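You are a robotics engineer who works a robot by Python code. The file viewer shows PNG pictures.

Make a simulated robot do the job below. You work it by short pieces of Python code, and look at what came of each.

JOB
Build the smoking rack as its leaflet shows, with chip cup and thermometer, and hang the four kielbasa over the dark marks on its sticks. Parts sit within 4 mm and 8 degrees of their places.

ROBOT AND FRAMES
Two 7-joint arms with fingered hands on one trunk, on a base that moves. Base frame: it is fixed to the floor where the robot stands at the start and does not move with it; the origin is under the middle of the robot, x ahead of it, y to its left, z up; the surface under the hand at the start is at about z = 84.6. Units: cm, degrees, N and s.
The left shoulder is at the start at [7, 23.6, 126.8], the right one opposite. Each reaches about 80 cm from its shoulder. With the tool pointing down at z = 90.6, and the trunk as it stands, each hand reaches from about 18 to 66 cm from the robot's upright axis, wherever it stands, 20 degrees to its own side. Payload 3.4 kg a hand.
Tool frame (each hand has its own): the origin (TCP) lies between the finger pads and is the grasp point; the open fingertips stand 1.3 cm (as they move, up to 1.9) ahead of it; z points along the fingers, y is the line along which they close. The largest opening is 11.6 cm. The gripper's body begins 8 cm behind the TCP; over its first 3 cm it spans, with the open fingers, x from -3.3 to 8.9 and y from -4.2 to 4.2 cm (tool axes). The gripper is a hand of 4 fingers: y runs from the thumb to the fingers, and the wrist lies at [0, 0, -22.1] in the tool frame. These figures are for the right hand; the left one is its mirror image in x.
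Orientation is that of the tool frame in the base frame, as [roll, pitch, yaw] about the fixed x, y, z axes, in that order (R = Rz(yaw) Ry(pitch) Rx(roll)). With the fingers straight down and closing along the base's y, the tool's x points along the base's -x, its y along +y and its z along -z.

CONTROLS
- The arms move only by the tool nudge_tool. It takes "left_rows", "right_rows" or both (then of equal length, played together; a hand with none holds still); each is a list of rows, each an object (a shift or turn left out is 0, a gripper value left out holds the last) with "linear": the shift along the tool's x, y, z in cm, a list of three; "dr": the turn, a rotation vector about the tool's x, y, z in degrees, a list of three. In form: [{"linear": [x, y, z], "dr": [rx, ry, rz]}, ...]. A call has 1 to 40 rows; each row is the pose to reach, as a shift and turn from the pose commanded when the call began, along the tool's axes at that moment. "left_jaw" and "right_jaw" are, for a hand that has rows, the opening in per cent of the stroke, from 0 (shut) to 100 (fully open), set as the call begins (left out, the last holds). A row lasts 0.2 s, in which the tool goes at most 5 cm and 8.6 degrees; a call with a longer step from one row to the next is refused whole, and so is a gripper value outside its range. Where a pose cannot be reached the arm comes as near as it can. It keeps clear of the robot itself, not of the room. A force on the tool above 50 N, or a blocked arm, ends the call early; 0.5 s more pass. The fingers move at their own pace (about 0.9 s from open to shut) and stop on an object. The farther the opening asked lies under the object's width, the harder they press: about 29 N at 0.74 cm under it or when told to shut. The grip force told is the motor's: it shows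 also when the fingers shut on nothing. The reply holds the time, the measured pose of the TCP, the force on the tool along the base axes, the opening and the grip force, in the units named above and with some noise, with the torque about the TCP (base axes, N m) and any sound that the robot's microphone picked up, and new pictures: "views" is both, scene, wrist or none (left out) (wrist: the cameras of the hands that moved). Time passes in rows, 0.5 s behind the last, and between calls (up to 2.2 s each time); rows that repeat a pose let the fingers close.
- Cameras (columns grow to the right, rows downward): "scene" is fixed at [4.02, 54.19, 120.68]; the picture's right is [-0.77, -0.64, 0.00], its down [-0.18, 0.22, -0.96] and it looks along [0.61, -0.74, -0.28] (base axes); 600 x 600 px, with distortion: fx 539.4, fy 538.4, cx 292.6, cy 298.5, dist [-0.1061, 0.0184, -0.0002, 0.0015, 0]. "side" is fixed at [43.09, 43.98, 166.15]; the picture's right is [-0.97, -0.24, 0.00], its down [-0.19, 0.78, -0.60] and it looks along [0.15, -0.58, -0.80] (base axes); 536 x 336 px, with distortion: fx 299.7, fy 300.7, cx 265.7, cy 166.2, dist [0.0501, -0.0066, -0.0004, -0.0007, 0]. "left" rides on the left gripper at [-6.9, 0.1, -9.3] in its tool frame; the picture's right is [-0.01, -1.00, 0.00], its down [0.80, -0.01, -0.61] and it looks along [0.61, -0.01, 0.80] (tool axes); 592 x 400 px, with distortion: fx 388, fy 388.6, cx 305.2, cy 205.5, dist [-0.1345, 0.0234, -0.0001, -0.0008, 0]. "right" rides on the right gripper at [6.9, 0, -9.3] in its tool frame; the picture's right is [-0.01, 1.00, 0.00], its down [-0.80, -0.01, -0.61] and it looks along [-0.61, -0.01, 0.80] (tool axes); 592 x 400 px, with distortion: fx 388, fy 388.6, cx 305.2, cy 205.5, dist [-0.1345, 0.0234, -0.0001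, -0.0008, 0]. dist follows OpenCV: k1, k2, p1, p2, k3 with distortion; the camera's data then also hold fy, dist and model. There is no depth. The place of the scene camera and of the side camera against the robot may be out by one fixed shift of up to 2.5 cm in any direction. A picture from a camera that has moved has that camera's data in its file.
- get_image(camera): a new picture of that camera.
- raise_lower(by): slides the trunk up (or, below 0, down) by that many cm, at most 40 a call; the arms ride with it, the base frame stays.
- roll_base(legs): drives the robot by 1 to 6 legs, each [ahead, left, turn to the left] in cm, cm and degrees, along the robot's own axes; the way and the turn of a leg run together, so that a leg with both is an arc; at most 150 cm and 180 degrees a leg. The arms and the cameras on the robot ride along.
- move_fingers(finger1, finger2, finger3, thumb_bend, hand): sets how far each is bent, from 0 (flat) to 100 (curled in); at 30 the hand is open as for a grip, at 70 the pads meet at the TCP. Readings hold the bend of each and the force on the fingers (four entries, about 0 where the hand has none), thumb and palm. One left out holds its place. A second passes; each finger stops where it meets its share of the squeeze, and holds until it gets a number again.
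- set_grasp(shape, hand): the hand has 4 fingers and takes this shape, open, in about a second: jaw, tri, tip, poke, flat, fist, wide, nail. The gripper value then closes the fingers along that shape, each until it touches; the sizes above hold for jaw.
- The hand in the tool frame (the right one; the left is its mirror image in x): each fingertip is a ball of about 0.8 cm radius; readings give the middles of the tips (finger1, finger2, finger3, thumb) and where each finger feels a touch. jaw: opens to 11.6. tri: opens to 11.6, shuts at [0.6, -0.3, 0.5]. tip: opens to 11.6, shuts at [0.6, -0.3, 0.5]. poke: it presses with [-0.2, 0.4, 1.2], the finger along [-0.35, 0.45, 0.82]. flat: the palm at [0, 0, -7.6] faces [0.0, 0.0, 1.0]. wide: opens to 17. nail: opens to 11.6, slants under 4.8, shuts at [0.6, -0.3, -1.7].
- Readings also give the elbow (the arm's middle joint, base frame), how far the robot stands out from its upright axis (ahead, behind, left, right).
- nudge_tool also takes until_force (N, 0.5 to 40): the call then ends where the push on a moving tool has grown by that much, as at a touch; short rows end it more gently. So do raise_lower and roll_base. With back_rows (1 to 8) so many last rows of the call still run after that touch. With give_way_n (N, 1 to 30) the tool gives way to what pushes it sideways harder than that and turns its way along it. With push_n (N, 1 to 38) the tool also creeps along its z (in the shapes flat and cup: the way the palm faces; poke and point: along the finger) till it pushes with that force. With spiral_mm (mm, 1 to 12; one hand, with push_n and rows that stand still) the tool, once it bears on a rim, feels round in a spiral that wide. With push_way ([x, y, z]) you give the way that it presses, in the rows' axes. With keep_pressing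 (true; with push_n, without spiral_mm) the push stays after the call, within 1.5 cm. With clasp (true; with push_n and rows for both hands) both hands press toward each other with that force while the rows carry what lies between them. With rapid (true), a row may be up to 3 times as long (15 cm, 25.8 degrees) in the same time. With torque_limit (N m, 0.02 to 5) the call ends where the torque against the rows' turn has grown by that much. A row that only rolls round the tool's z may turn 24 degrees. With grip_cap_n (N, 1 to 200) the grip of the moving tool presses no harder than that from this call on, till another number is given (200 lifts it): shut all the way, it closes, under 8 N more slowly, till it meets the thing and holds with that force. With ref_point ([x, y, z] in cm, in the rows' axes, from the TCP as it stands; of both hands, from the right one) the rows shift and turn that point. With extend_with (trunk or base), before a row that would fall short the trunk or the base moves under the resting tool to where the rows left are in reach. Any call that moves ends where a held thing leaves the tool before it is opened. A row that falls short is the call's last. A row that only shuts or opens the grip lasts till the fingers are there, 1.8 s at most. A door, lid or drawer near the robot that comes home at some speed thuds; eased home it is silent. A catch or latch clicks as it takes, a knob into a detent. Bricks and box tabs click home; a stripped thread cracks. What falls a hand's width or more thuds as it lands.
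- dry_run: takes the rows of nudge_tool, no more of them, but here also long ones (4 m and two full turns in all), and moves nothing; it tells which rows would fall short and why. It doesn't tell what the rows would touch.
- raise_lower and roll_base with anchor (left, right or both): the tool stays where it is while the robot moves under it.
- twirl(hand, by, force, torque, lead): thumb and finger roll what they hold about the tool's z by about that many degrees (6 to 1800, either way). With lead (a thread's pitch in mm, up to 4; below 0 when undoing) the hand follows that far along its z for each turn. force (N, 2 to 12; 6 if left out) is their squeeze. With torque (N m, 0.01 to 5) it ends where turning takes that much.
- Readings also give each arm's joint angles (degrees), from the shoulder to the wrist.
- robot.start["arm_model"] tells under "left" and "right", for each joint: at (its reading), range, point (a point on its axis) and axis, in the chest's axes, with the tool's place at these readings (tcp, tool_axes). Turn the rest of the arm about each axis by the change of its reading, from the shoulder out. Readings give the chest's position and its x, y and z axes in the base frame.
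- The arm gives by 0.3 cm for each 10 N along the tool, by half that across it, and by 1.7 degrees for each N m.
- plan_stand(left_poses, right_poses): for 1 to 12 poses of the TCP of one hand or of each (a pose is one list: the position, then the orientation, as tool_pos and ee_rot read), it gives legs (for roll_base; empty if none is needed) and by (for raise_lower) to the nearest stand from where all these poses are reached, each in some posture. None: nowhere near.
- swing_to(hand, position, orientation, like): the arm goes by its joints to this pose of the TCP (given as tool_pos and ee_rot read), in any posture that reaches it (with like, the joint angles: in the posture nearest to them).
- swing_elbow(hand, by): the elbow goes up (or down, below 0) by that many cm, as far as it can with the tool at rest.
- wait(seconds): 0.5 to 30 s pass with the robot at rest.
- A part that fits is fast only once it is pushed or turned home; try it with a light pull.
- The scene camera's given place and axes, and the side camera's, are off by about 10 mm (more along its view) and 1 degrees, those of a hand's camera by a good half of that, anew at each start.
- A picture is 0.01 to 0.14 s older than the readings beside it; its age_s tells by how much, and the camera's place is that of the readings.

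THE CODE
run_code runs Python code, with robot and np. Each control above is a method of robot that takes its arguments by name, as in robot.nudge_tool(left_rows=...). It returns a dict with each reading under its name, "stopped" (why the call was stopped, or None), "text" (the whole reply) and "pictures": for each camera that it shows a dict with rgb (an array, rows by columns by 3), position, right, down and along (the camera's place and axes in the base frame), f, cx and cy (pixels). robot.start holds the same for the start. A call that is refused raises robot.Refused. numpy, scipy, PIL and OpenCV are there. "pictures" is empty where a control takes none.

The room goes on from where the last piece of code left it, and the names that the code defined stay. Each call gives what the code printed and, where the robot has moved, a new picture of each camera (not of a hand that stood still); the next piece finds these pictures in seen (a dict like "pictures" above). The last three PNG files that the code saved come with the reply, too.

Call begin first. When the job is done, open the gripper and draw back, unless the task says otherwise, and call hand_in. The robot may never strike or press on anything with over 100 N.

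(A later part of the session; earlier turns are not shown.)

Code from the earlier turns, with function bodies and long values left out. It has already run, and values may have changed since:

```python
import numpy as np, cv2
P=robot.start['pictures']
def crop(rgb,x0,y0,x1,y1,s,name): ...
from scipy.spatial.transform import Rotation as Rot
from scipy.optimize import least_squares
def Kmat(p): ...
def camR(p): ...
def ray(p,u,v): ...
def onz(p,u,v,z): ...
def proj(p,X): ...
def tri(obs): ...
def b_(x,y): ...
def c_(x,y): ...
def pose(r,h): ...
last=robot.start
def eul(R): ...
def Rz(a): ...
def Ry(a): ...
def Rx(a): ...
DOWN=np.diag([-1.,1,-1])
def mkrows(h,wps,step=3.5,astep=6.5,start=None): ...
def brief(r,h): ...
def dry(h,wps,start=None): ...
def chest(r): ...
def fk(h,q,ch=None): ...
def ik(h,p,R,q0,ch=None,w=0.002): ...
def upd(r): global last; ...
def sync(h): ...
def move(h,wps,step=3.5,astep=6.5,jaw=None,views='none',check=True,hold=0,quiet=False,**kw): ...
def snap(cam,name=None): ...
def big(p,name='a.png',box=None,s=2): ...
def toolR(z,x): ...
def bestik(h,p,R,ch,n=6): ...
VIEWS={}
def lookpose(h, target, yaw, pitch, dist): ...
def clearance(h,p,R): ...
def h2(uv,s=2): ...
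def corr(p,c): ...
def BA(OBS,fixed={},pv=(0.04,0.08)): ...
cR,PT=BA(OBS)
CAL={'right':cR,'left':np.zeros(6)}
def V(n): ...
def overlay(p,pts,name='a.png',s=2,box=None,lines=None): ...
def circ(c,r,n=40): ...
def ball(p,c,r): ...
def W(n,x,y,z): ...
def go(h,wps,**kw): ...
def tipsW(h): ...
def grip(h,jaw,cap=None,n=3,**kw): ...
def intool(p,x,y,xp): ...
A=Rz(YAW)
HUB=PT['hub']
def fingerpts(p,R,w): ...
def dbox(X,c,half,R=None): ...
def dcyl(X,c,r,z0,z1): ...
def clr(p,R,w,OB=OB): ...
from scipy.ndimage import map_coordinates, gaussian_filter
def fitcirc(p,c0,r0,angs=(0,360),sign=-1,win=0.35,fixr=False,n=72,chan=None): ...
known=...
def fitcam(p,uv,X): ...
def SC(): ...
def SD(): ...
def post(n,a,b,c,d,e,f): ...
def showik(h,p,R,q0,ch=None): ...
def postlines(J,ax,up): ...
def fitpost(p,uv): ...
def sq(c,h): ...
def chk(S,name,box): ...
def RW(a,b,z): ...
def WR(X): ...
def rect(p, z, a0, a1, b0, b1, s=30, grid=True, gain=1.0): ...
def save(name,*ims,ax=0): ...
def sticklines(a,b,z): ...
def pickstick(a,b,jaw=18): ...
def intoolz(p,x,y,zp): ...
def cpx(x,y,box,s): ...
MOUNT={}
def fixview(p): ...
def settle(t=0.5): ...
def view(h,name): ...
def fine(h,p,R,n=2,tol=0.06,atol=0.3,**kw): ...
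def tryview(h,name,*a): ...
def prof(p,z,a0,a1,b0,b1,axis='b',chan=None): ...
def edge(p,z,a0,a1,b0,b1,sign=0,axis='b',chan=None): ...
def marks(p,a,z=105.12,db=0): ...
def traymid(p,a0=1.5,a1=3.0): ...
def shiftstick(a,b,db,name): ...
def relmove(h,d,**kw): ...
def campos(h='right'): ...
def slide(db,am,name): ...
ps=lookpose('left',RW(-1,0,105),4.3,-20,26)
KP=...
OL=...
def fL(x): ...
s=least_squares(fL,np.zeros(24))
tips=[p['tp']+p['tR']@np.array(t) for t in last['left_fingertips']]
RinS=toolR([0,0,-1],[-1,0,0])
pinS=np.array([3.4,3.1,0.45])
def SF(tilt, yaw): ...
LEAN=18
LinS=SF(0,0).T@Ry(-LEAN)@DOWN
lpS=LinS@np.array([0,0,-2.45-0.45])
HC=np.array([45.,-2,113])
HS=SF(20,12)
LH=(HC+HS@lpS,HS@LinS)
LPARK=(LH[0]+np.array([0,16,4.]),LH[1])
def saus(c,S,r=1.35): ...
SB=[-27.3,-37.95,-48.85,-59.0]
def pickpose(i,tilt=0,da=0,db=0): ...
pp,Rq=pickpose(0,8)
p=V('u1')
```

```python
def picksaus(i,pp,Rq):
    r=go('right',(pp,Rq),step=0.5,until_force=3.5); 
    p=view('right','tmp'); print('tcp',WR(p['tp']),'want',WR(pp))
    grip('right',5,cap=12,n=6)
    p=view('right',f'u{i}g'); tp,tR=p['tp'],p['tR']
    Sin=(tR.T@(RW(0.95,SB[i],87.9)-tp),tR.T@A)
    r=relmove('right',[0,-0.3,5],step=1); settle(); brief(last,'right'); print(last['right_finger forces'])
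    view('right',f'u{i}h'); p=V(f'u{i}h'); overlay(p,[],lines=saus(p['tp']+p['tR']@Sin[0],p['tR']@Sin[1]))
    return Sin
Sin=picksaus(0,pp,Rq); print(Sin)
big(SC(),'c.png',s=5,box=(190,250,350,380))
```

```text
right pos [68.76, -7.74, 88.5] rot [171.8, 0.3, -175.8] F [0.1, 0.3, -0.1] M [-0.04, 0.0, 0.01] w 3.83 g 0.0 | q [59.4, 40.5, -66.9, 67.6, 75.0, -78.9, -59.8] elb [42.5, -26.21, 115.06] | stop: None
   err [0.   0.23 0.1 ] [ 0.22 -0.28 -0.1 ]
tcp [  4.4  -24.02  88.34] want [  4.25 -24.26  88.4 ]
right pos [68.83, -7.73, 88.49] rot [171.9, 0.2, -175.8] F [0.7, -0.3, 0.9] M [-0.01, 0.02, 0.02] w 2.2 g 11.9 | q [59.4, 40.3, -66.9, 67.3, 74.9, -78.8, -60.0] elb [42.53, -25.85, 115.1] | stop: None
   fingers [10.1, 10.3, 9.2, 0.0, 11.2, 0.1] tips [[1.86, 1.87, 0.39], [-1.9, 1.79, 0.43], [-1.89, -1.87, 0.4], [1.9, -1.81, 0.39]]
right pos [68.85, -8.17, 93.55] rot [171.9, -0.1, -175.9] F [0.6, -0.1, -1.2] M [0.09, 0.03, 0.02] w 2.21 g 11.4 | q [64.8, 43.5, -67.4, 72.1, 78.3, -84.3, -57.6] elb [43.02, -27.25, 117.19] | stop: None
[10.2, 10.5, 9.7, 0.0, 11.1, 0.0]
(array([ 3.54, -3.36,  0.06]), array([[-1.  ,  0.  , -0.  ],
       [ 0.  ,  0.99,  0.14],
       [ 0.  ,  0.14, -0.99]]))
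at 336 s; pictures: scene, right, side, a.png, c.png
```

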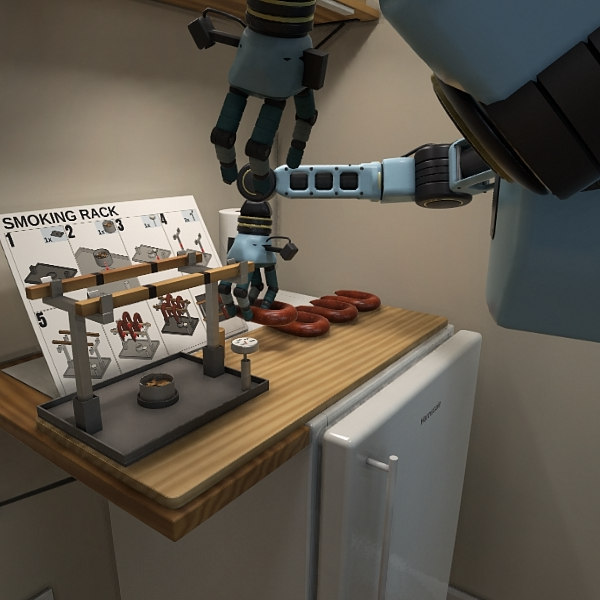

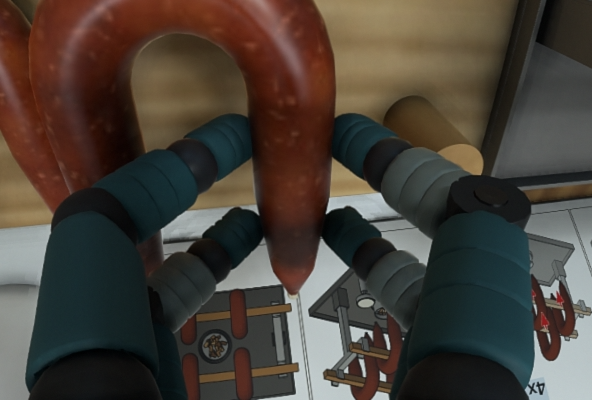

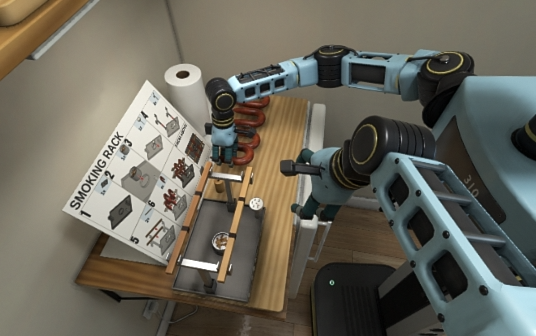

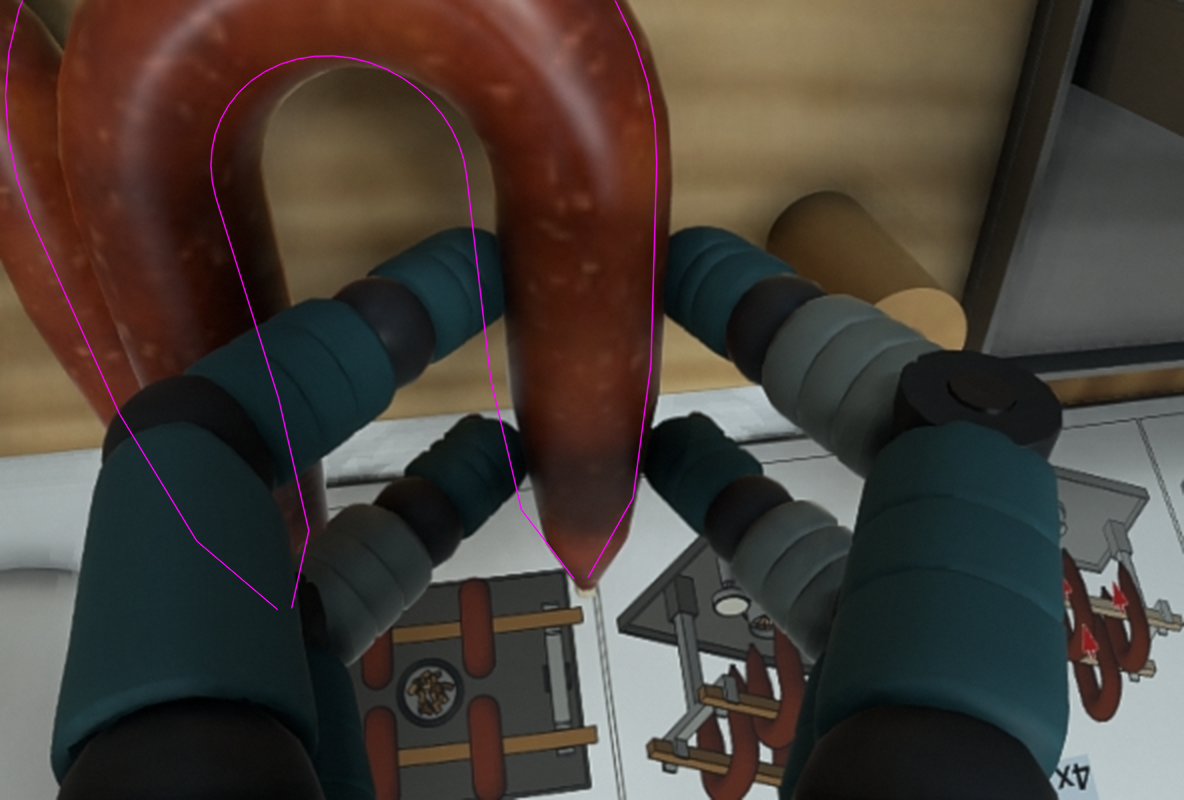

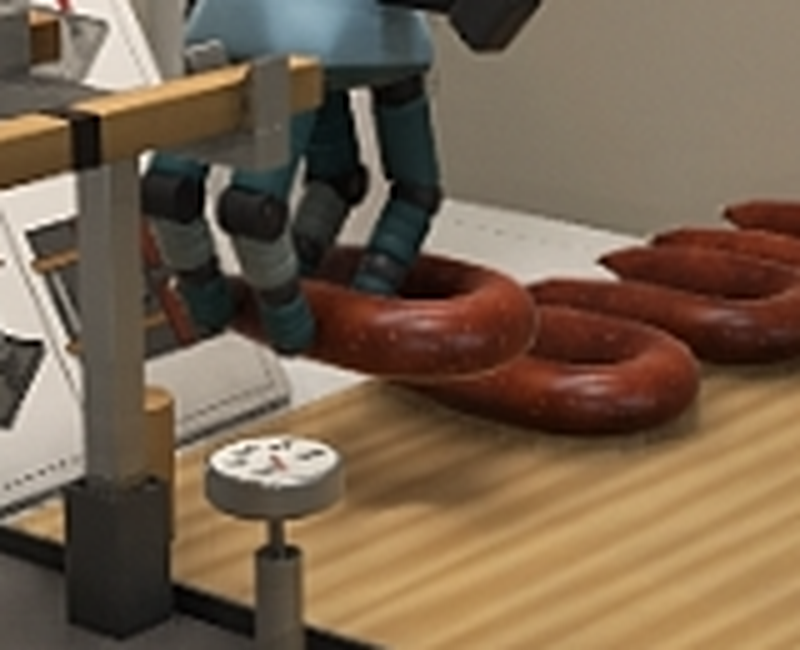

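```python
def rightfor(c,S,Sin): R=S@Sin[1].T; return (np.array(c)-R@Sin[0],R)
Sin=(np.array([3.5,-3.08,0.35]),Rx(3)@RinS.T)
def tohand(Sin):
    RH=rightfor(HC,HS,Sin); p0,R0_=pose(last,'right')
    w1=([p0[0]-3,min(p0[1]-4,-16),101],Rz(0)@DOWN); w2=([54,-20,106],Rz(-78)@DOWN)
    go('right',[w1,w2],step=2.5,astep=5,quiet=True)
    go('right',[([49,-10,111],Rz(12)@Rx(40)@Rz(-90)@DOWN),RH],step=2.5,astep=5)
tohand(Sin)
view('right','h0'); view('left','h0l'); sc=SC(); p=V('h0'); Lh=saus(p['tp']+p['tR']@Sin[0],p['tR']@Sin[1])
overlay(p,[],'a.png',lines=Lh); overlay(sc,[],'c.png',s=4,box=(230,100,450,320),lines=Lh)
print(robot.dry_run(left_rows=mkrows('left',[(LH[0]-LH[1][:,2]*6,LH[1]),LH],start=pose(last,'left')))['text'])
```

```text
right pos [48.34, -3.29, 109.83] rot [178.2, -70.0, 100.8] F [-1.5, 0.7, -1.5] M [-0.03, -0.03, 0.0] w 2.22 g 12.1 | q [50.3, 91.6, -65.8, 120.6, 158.0, -54.7, -3.8] elb [27.51, -41.27, 125.26] | stop: None
   err [ 0.   -0.29 -0.06] [-0.08  0.4  -0.07]
every row is in reach
left fingertips at the last pose, as now bent (base frame): [[45.4, 2.8, 114.5], [41.9, 1.7, 113.4], [43.3, -4.5, 115.8], [46.7, -3.4, 116.9]]
at 345 s; pictures: scene, right, side, a.png, c.png
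```

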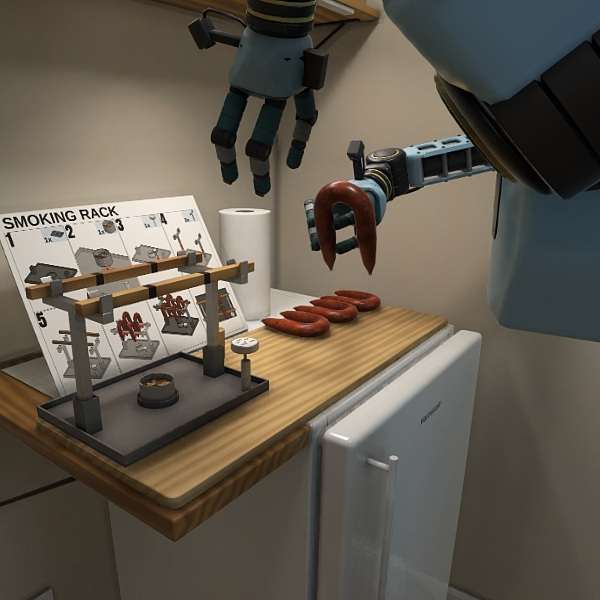

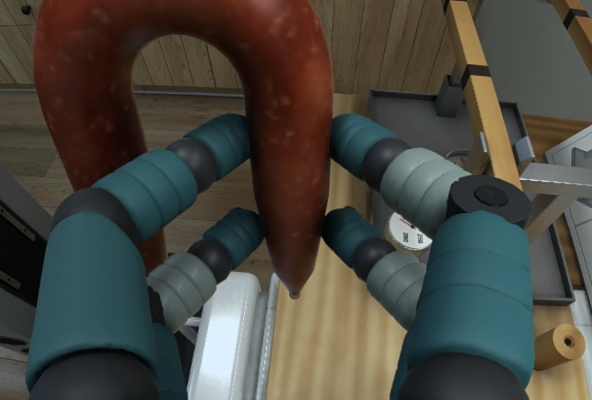

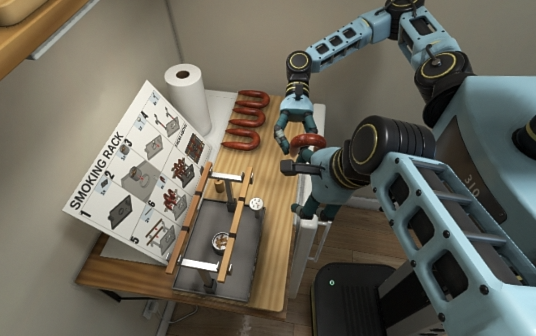

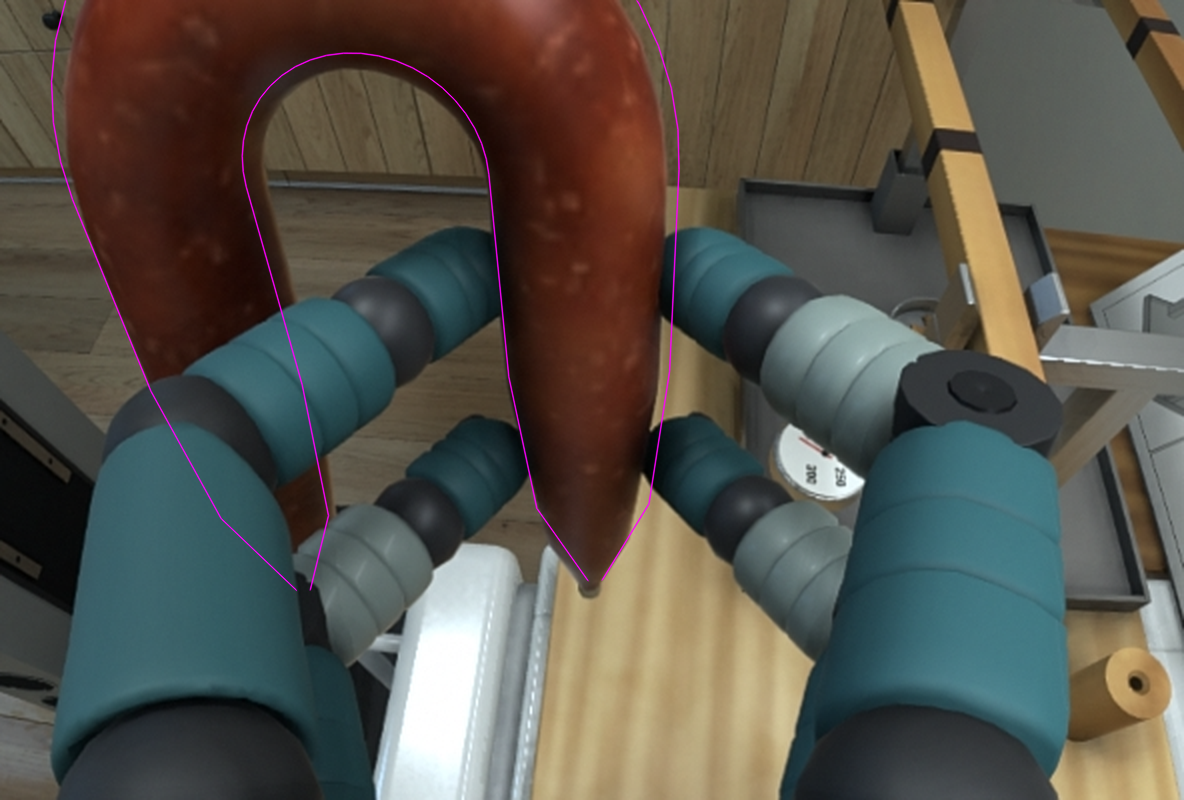

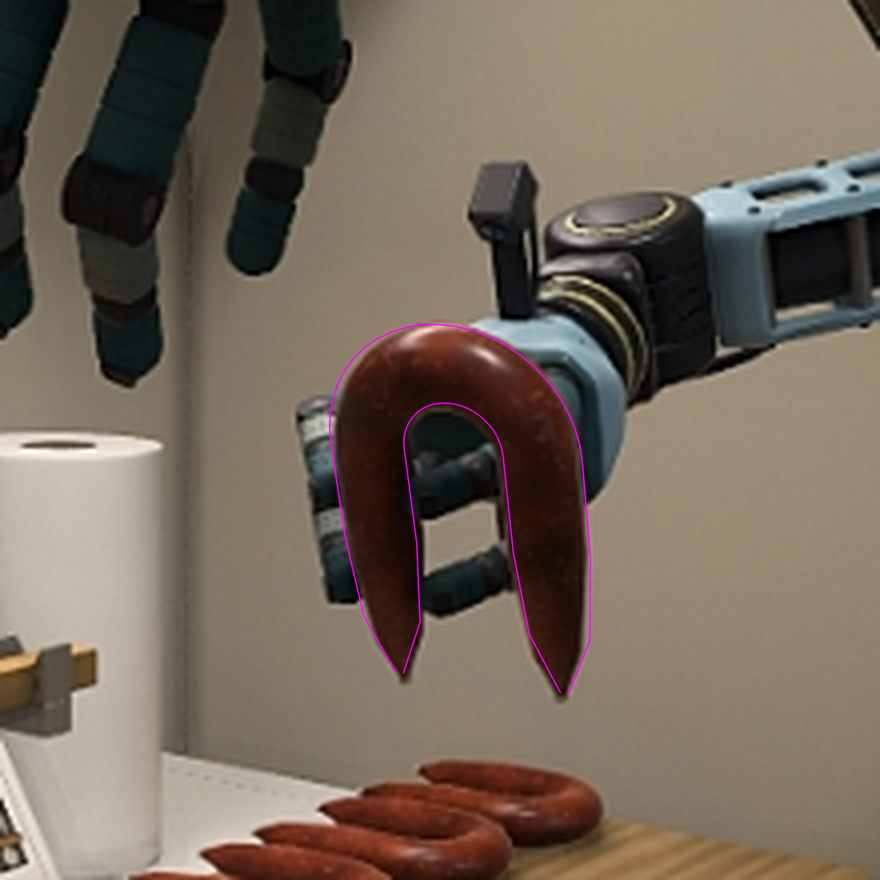

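```python
def cl():
    t=np.radians(np.linspace(90,270,21)); l=np.linspace(8.3,0.5,14)
    rad=lambda e:np.interp(e,[0,3.3,5,6.8,8.7],[1.33,1.33,1.2,1.0,0.25])
    C=np.r_[np.c_[l,0*l+3.1,0*l],np.c_[3.1*np.cos(t),3.1*np.sin(t),0*t],np.c_[l[::-1],0*l-3.1,0*l]]
    T=np.gradient(C,axis=0);T/=np.linalg.norm(T,axis=1)[:,None]; return C,T,rad(C[:,0])
CC,CT,CR=cl()
def redness(p):
    g=gaussian_filter(p['rgb'].astype(float),(0.6,0.6,0)); return (g[...,0]-g[...,1])/(g[...,0]+g[...,1]+8)
def silh(p,c,S):
    C=c+CC@S.T;T=CT@S.T;d=C-p['position'];d/=np.linalg.norm(d,axis=1)[:,None];n=np.cross(d,T);w=np.linalg.norm(n,axis=1);n/=w[:,None]
    return np.r_[C,C],np.r_[n,-n],np.r_[CR,CR],np.r_[w,w]
def fitsaus(cams,c,S,win=0.6,prior=(0.5,6),verbose=True):
    c=np.array(c,float);c0=c.copy();S0_=S.copy(); x=np.zeros(6); RD=[redness(p) for p,_ in cams]; used=[]
    for it in range(4):
        c=c0+x[:3];S=Rot.from_rotvec(np.radians(x[3:])).as_matrix()@S0_; obs=[]
        for (p,sg),g in zip(cams,RD):
            C,n,r,w=silh(p,c,S); ss=np.linspace(-win,win,31); I=[];D=[];Xs=[]
            for i in range(len(C)):
                if w[i]<0.45: continue
                X=C[i]+np.outer(r[i]+ss,n[i]); uv=proj(p,X)
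                if uv.min()<2 or uv[:,0].max()>g.shape[1]-3 or uv[:,1].max()>g.shape[0]-3: continue
                v=map_coordinates(g,[uv[:,1],uv[:,0]],order=1); d=-np.gradient(gaussian_filter(v,1.2)); k=np.argmax(d)
                if k<2 or k>28 or v[:k].max()<0.27 or v[:k].max()-v[k:].min()<0.12: continue
                I.append(i); dd=X[k]-p['position']; D.append(dd/np.linalg.norm(dd)); Xs.append(X[k])
            obs.append((p,sg,np.array(I,int),np.array(Xs).reshape(-1,3)))
        def f(x):
            c=c0+x[:3];S=Rot.from_rotvec(np.radians(x[3:])).as_matrix()@S0_;res=[]
            for p,sg,I,Xs in obs:
                C,n,r,w=silh(p,c,S); res.append((((Xs-C[I])*n[I]).sum(1)-r[I])/sg)
            return np.r_[np.concatenate(res),x[:3]/prior[0]*0.5,x[3:]/prior[1]*0.5]
        s=least_squares(f,x,loss='cauchy'); x=s.x; win=max(win*0.75,0.35)
    c=c0+x[:3];S=Rot.from_rotvec(np.radians(x[3:])).as_matrix()@S0_
    if verbose: print('fit',x,[len(o[2]) for o in obs],'med',np.median(np.abs(s.fun)).round(2))
    return c,S
def sl(p,c,S):
    C,n,r,w=silh(p,c,S); X=C+n*r[:,None]; return [X[:len(CC)],X[len(CC):]]
c_,S_=p['tp']+p['tR']@Sin[0],p['tR']@Sin[1]
print(fitsaus([(p,0.05)],c_,S_)[0])
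c1_,S1_=fitsaus([(p,0.05),(sc,0.15),(SD(),0.25)],c_,S_); print(c1_,p['tR'].T@(c1_-p['tp']),p['tR'].T@S1_)
LG=(c1_+S1_@lpS,S1_@LinS)
go('left',[(LG[0]-LG[1][:,2]*8+[0,2,0],LG[1]),(LG[0]-LG[1][:,2]*4,LG[1])],step=2)
view('left','h1l'); pl=V('h1l'); c2_,S2_=fitsaus([(pl,0.05)],c1_,S1_)
overlay(pl,[],'b.png',lines=sl(pl,c1_,S1_)); overlay(p,[],'a.png',lines=sl(p,c1_,S1_)); sc=SC(); overlay(sc,[],'c.png',s=4,box=(230,100,450,320),lines=sl(sc,c1_,S1_))
```

```text
fit [-0.17  0.45 -0.51 -0.79  0.21  0.11] [53] med 0.5
[ 45.05  -1.78 112.49]
fit [ 0.04  0.12 -0.27  1.55  0.65 -3.1 ] [54, 53, 22] med 0.57
[ 45.26  -2.1  112.74] [ 3.29 -3.03  0.55] [[-1.   -0.02 -0.03]
 [-0.02  1.    0.  ]
 [ 0.03  0.   -1.  ]]
left pos [42.96, 0.12, 119.03] rot [-161.1, 16.2, -165.7] F [-0.3, -0.1, 0.1] M [0.01, -0.01, -0.01] w 5.14 g 0.0 | q [139.5, 4.9, -100.2, 108.9, -63.4, 56.1, 10.5] elb [28.05, 34.62, 145.89] | stop: None
   err [0.06 0.5  0.04] [ 0.13  0.28 -0.23]
fit [-0.34 -0.08  0.1   2.22  1.49  2.66] [24] med 0.32
at 349 s; pictures: scene, left, side, b.png, a.png, c.png
```

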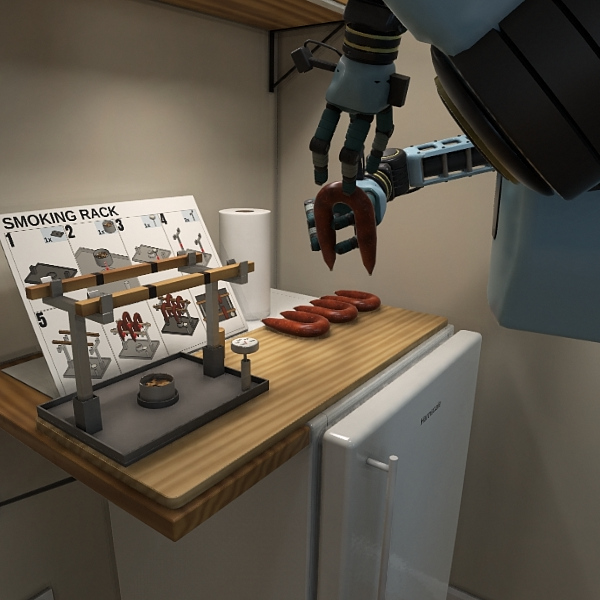

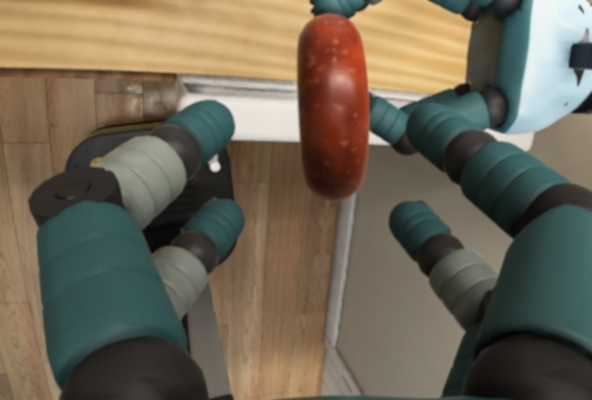

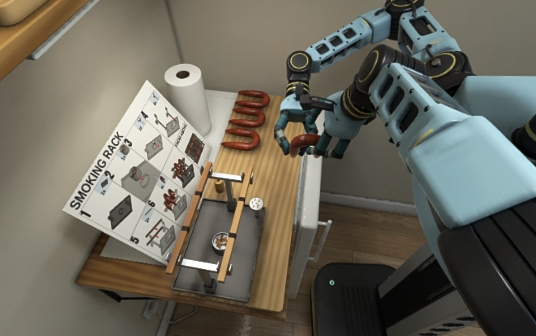

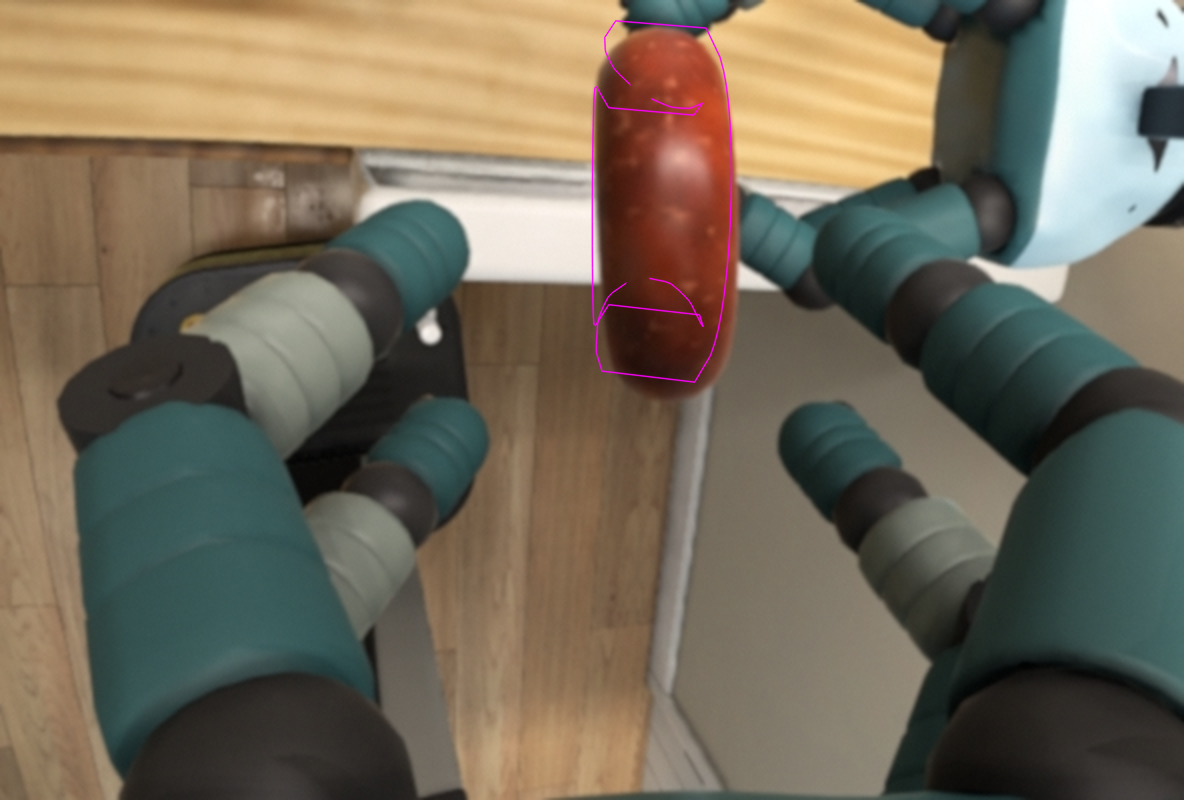

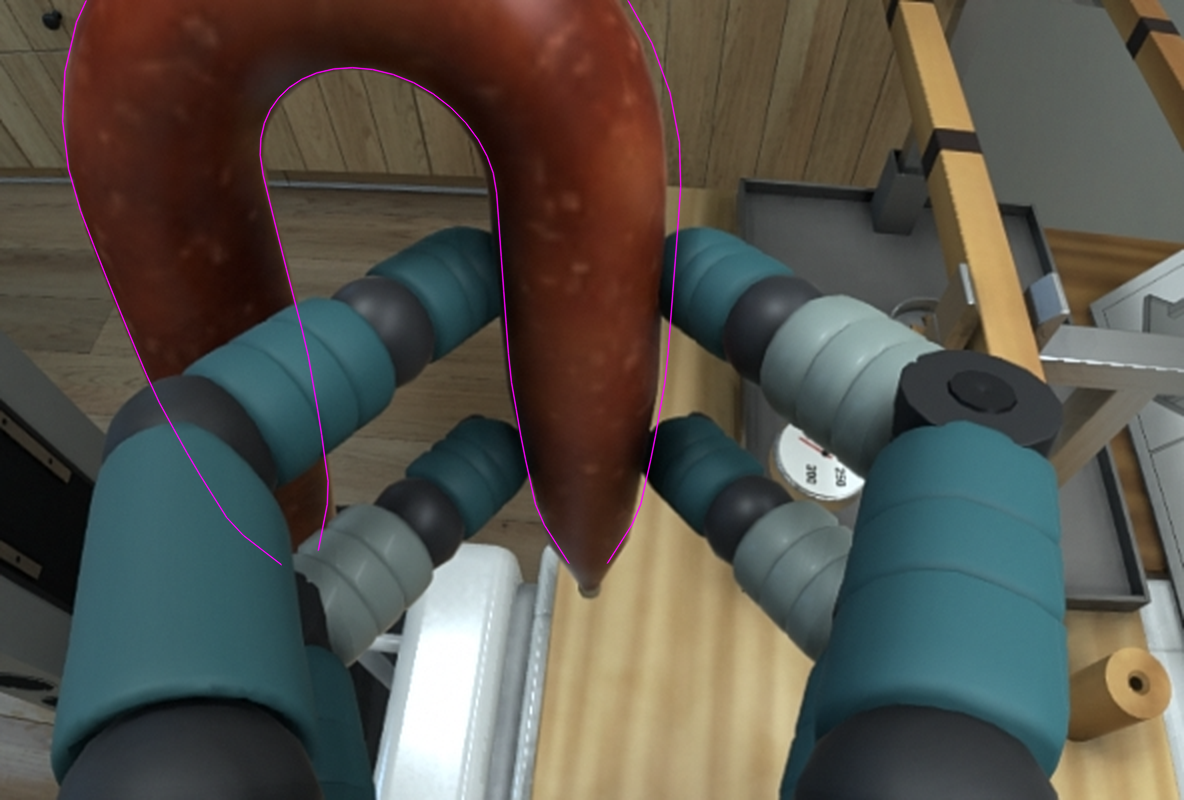

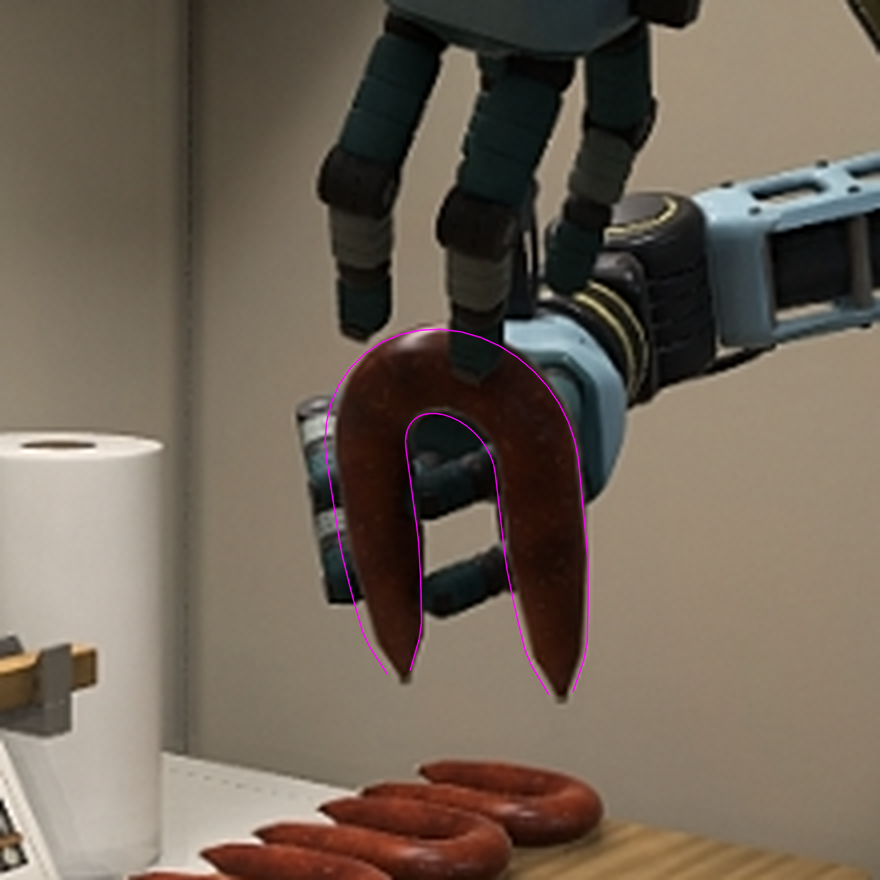

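```python
CR=CR*0.965
c1_,S1_=fitsaus([(p,0.07),(pl,0.05),(sc,0.15)],c1_,S1_)
LG=(c1_+S1_@lpS,S1_@LinS)
def camgo(h,p,R,n=2,tol=0.12):
    for i in range(n+1):
        v=view(h,'tmp'); e=p-v['tp']; eR=R@v['tR'].T; a=np.degrees(Rot.from_matrix(eR).magnitude())
        if (np.linalg.norm(e)<tol and a<0.6) or i==n: break
        p0,R0_=pose(last,h); go(h,(p0+e*0.85,eR@R0_),quiet=True,check=False,step=1)
    print('camgo err',-e,round(a,2),'F',last[h+'_force'])
r=go('left',LG,step=0.8,until_force=4); assert not r['stopped']
camgo('left',*LG)
view('left','h2l'); pl=V('h2l'); c2_,S2_=fitsaus([(pl,0.05)],c1_,S1_); print(pl['tR'].T@(c2_-pl['tp']),pl['tR'].T@S2_)
overlay(pl,[],'b.png',lines=sl(pl,c1_,S1_)); sc=SC(); big(sc,'c.png',s=6,box=(280,130,420,290))
```

```text
fit [-0.05  0.01 -0.09  3.34  1.09  1.75] [58, 24, 63] med 0.79
left pos [44.39, -1.69, 115.33] rot [-164.5, 15.8, -164.6] F [0.4, -1.1, 0.1] M [-0.01, 0.0, 0.03] w 5.14 g 0.1 | q [138.1, -3.7, -104.2, 102.9, -63.6, 55.0, 12.0] elb [29.16, 30.84, 145.34] | stop: None
   err [ 0.14 -0.13 -0.01] [-0.16  0.42  0.08]
camgo err [ 0.   -0.03 -0.  ] 0.52 F [-0.1, 0.5, 0.3]
fit [ 0.23 -0.45  0.15 -9.28 -5.7   2.89] [29] med 0.61
[-0.17 -0.5   2.91] [[ 0.22 -0.97 -0.07]
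 [-0.18  0.03 -0.98]
 [ 0.96  0.23 -0.17]]
at 354 s; pictures: scene, left, side, b.png, c.png
```

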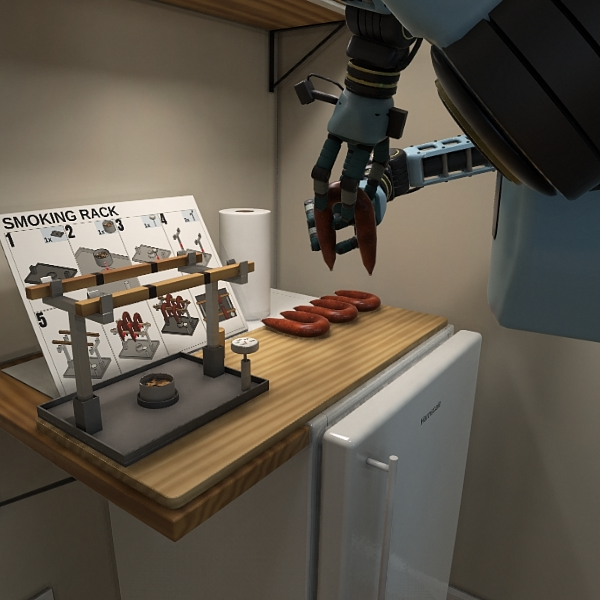

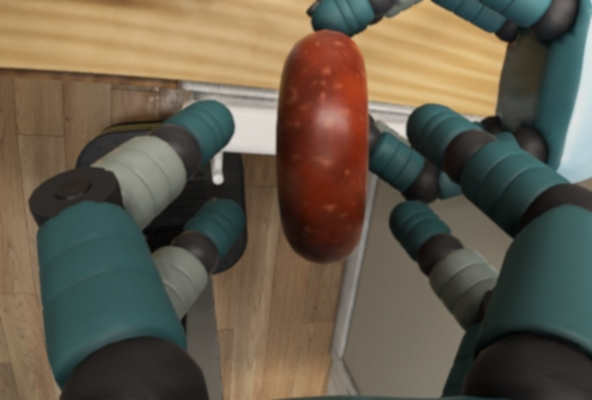

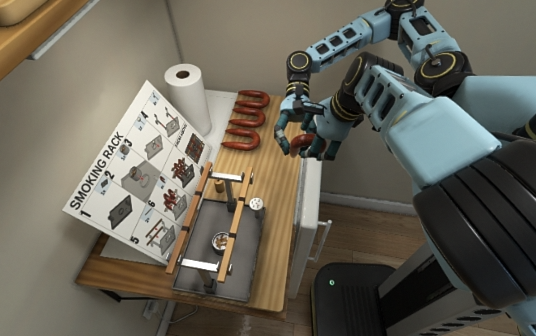

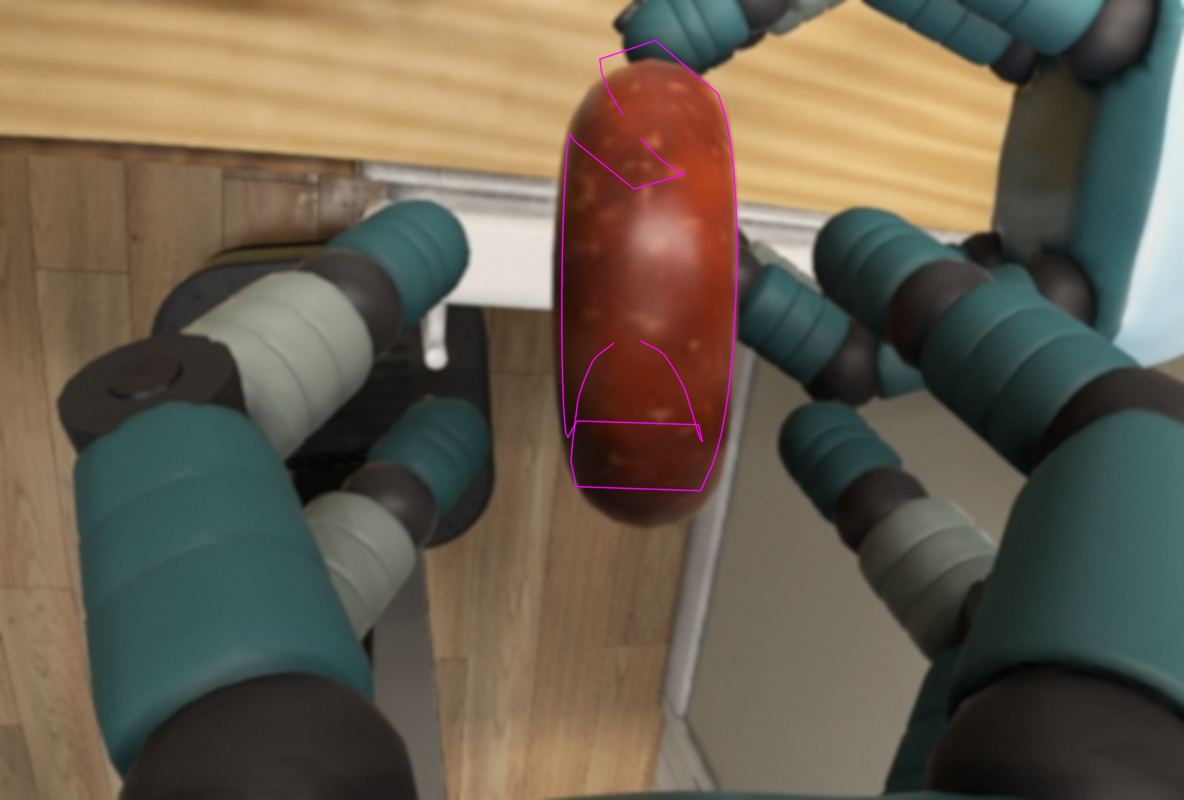

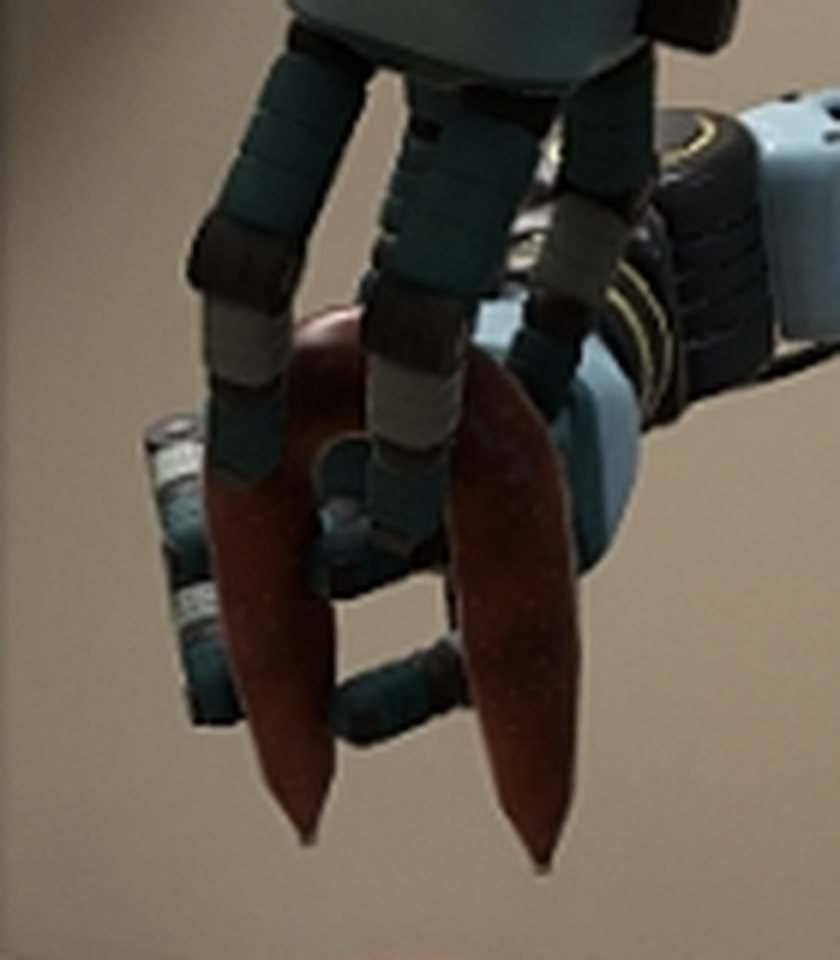

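```python
def bendinleft(p,show=True):
    g=redness(p); m=(g>0.27).astype(np.uint8); m=cv2.morphologyEx(m,cv2.MORPH_CLOSE,np.ones((5,5),np.uint8))
    n,lab=cv2.connectedComponents(m); k=lab[175,322] or np.bincount(lab[100:240,300:345].ravel())[1:].argmax()+1
    mm=lab==k; cols=mm[:,305:340]; rows=np.where(cols.any(1))[0]; v0,v1=rows[0]-0.8,rows[-1]+0.8
    def r2(u,v):
        o,d=ray(p,u,v); return p['tR'].T@(o-p['tp']),p['tR'].T@d
    u0=np.where(mm[rows[0]+4])[0].mean();u1=np.where(mm[rows[-1]-4])[0].mean()
    o,d0=r2(u0,v0);_,d1=r2(u1,v1); a0=np.arctan2(d0[0],d0[2]);a1=np.arctan2(d1[0],d1[2]); D=4.4/np.sin((a1-a0)/2);am=(a0+a1)/2
    c=np.array([o[0]+D*np.sin(am),0,o[2]+D*np.cos(am)]); ys=[]
    for v in(int(v0+(v1-v0)*0.2),int(v0+(v1-v0)*0.8)):
        u=np.where(mm[v])[0]; _,d=r2((u[0]+u[-1])/2,v); dd=d[[0,2]]; oo=o[[0,2]]-c[[0,2]]; b=oo@dd/(dd@dd); t=-b-np.sqrt(max(b*b-(oo@oo-3.1**2)/(dd@dd),0)); ys.append(o+t*d)
    c[1]=(ys[0][1]+ys[1][1])/2; print('bend centre in left tool',c,'rows',v0,v1,'pts',ys[0],ys[1]); return c
cb=bendinleft(pl)
```

```text
bend centre in left tool [ 0.62 -0.12  3.89] rows 31.2 256.8 pts [-2.45 -0.13  3.43] [ 1.63 -0.11  0.96]
at 354 s; pictures: none, as the robot has not moved
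```

```python
tips=[pl['tp']+pl['tR']@np.array(t) for t in last['left_fingertips']]
q=dict(sc); q['rgb']=np.clip(sc['rgb']*2.2,0,255).astype(np.uint8)
overlay(q,[],'c.png',s=8,box=(290,160,400,285),lines=sl(sc,c1_,S1_)+[ball(sc,t,0.82) for t in tips])
t=np.linspace(0,2*np.pi,60)
def outer(p,c,S):
    d=c-p['position']; return [ball(p,c+S@C_,1.29) for C_ in CC[10:39:2]]
overlay(pl,[],'b.png',s=3,box=(180,0,460,290),lines=outer(pl,c1_,S1_)+[ball(pl,t,0.82) for t in tips])
```

```text
at 354 s; pictures: c.png, b.png
```

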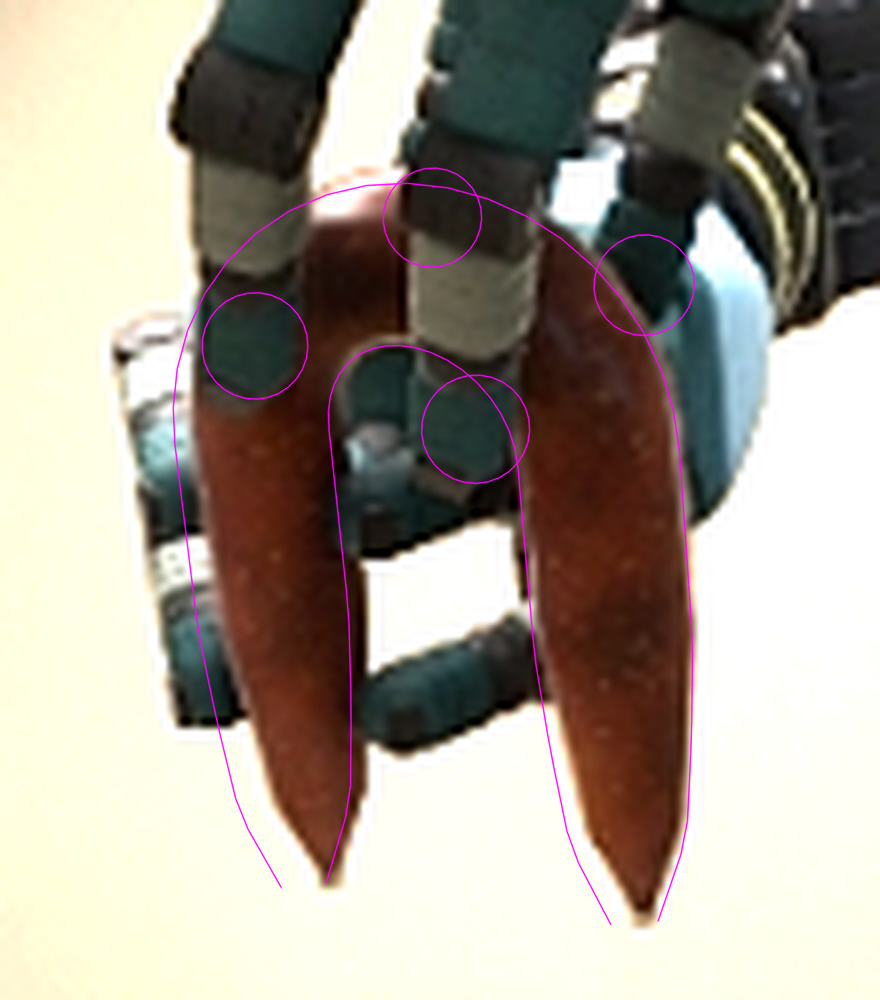

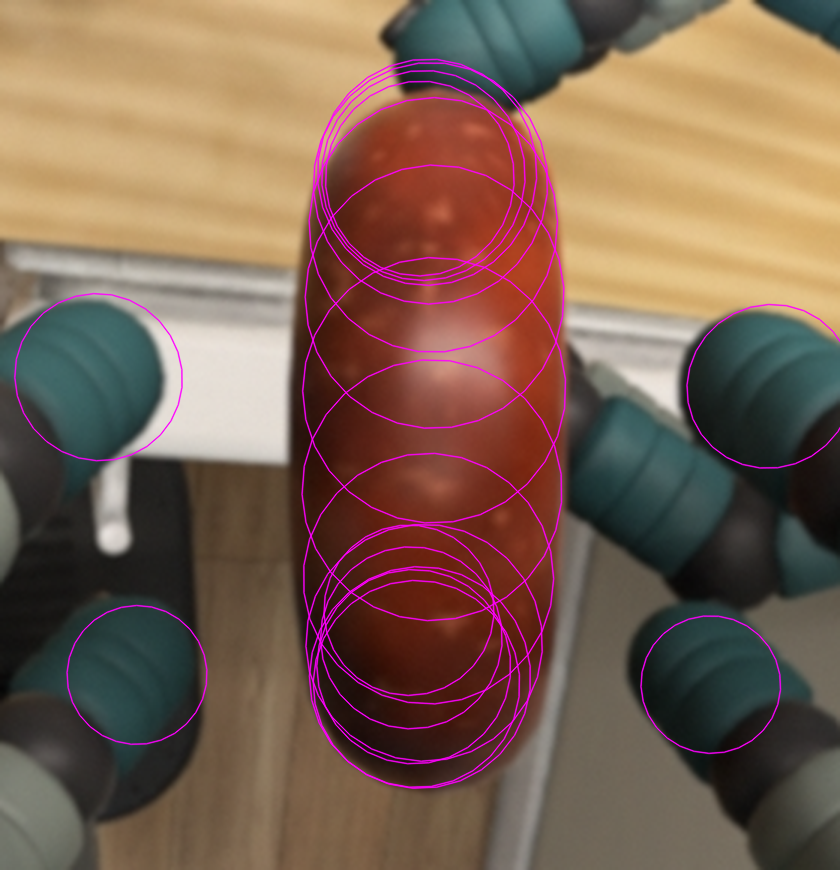

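```python
relmove('left',pl['tR']@np.array([0.3,-0.1,0.15]))
grip('left',5,cap=12,n=6); settle()
print(last['left_finger forces'],last['left_force'],last['right_force'],last['right_finger forces'])
view('left','h3l'); pl=V('h3l'); cb=bendinleft(pl); big(pl,'b.png'); sc=SC(); big(sc,'c.png',s=6,box=(280,130,420,290))
```

```text
left pos [44.18, -1.66, 115.04] rot [-164.7, 16.1, -164.6] F [0.5, -0.1, 0.6] M [-0.04, 0.02, 0.04] w 2.34 g 12.0 | q [138.3, -4.0, -104.1, 103.1, -63.7, 55.1, 12.6] elb [29.7, 30.68, 145.1] | stop: None
   fingers [10.7, 9.4, 11.3, 0.0, 9.1, 0.0] tips [[-1.87, 2.01, 0.55], [1.91, 1.89, 0.43], [1.88, -2.0, 0.46], [-1.86, -1.85, 0.41]]
[10.6, 9.3, 11.3, 0.1, 9.0, 0.1] [0.5, -0.2, 0.4] [-0.9, 1.2, 0.1] [10.9, 10.3, 10.8, 0.0, 10.9, 0.1]
bend centre in left tool [0.44 0.05 3.88] rows 26.2 253.8 pts [-2.62  0.01  3.42] [1.49 0.08 0.96]
at 358 s; pictures: scene, left, side, b.png, c.png
```

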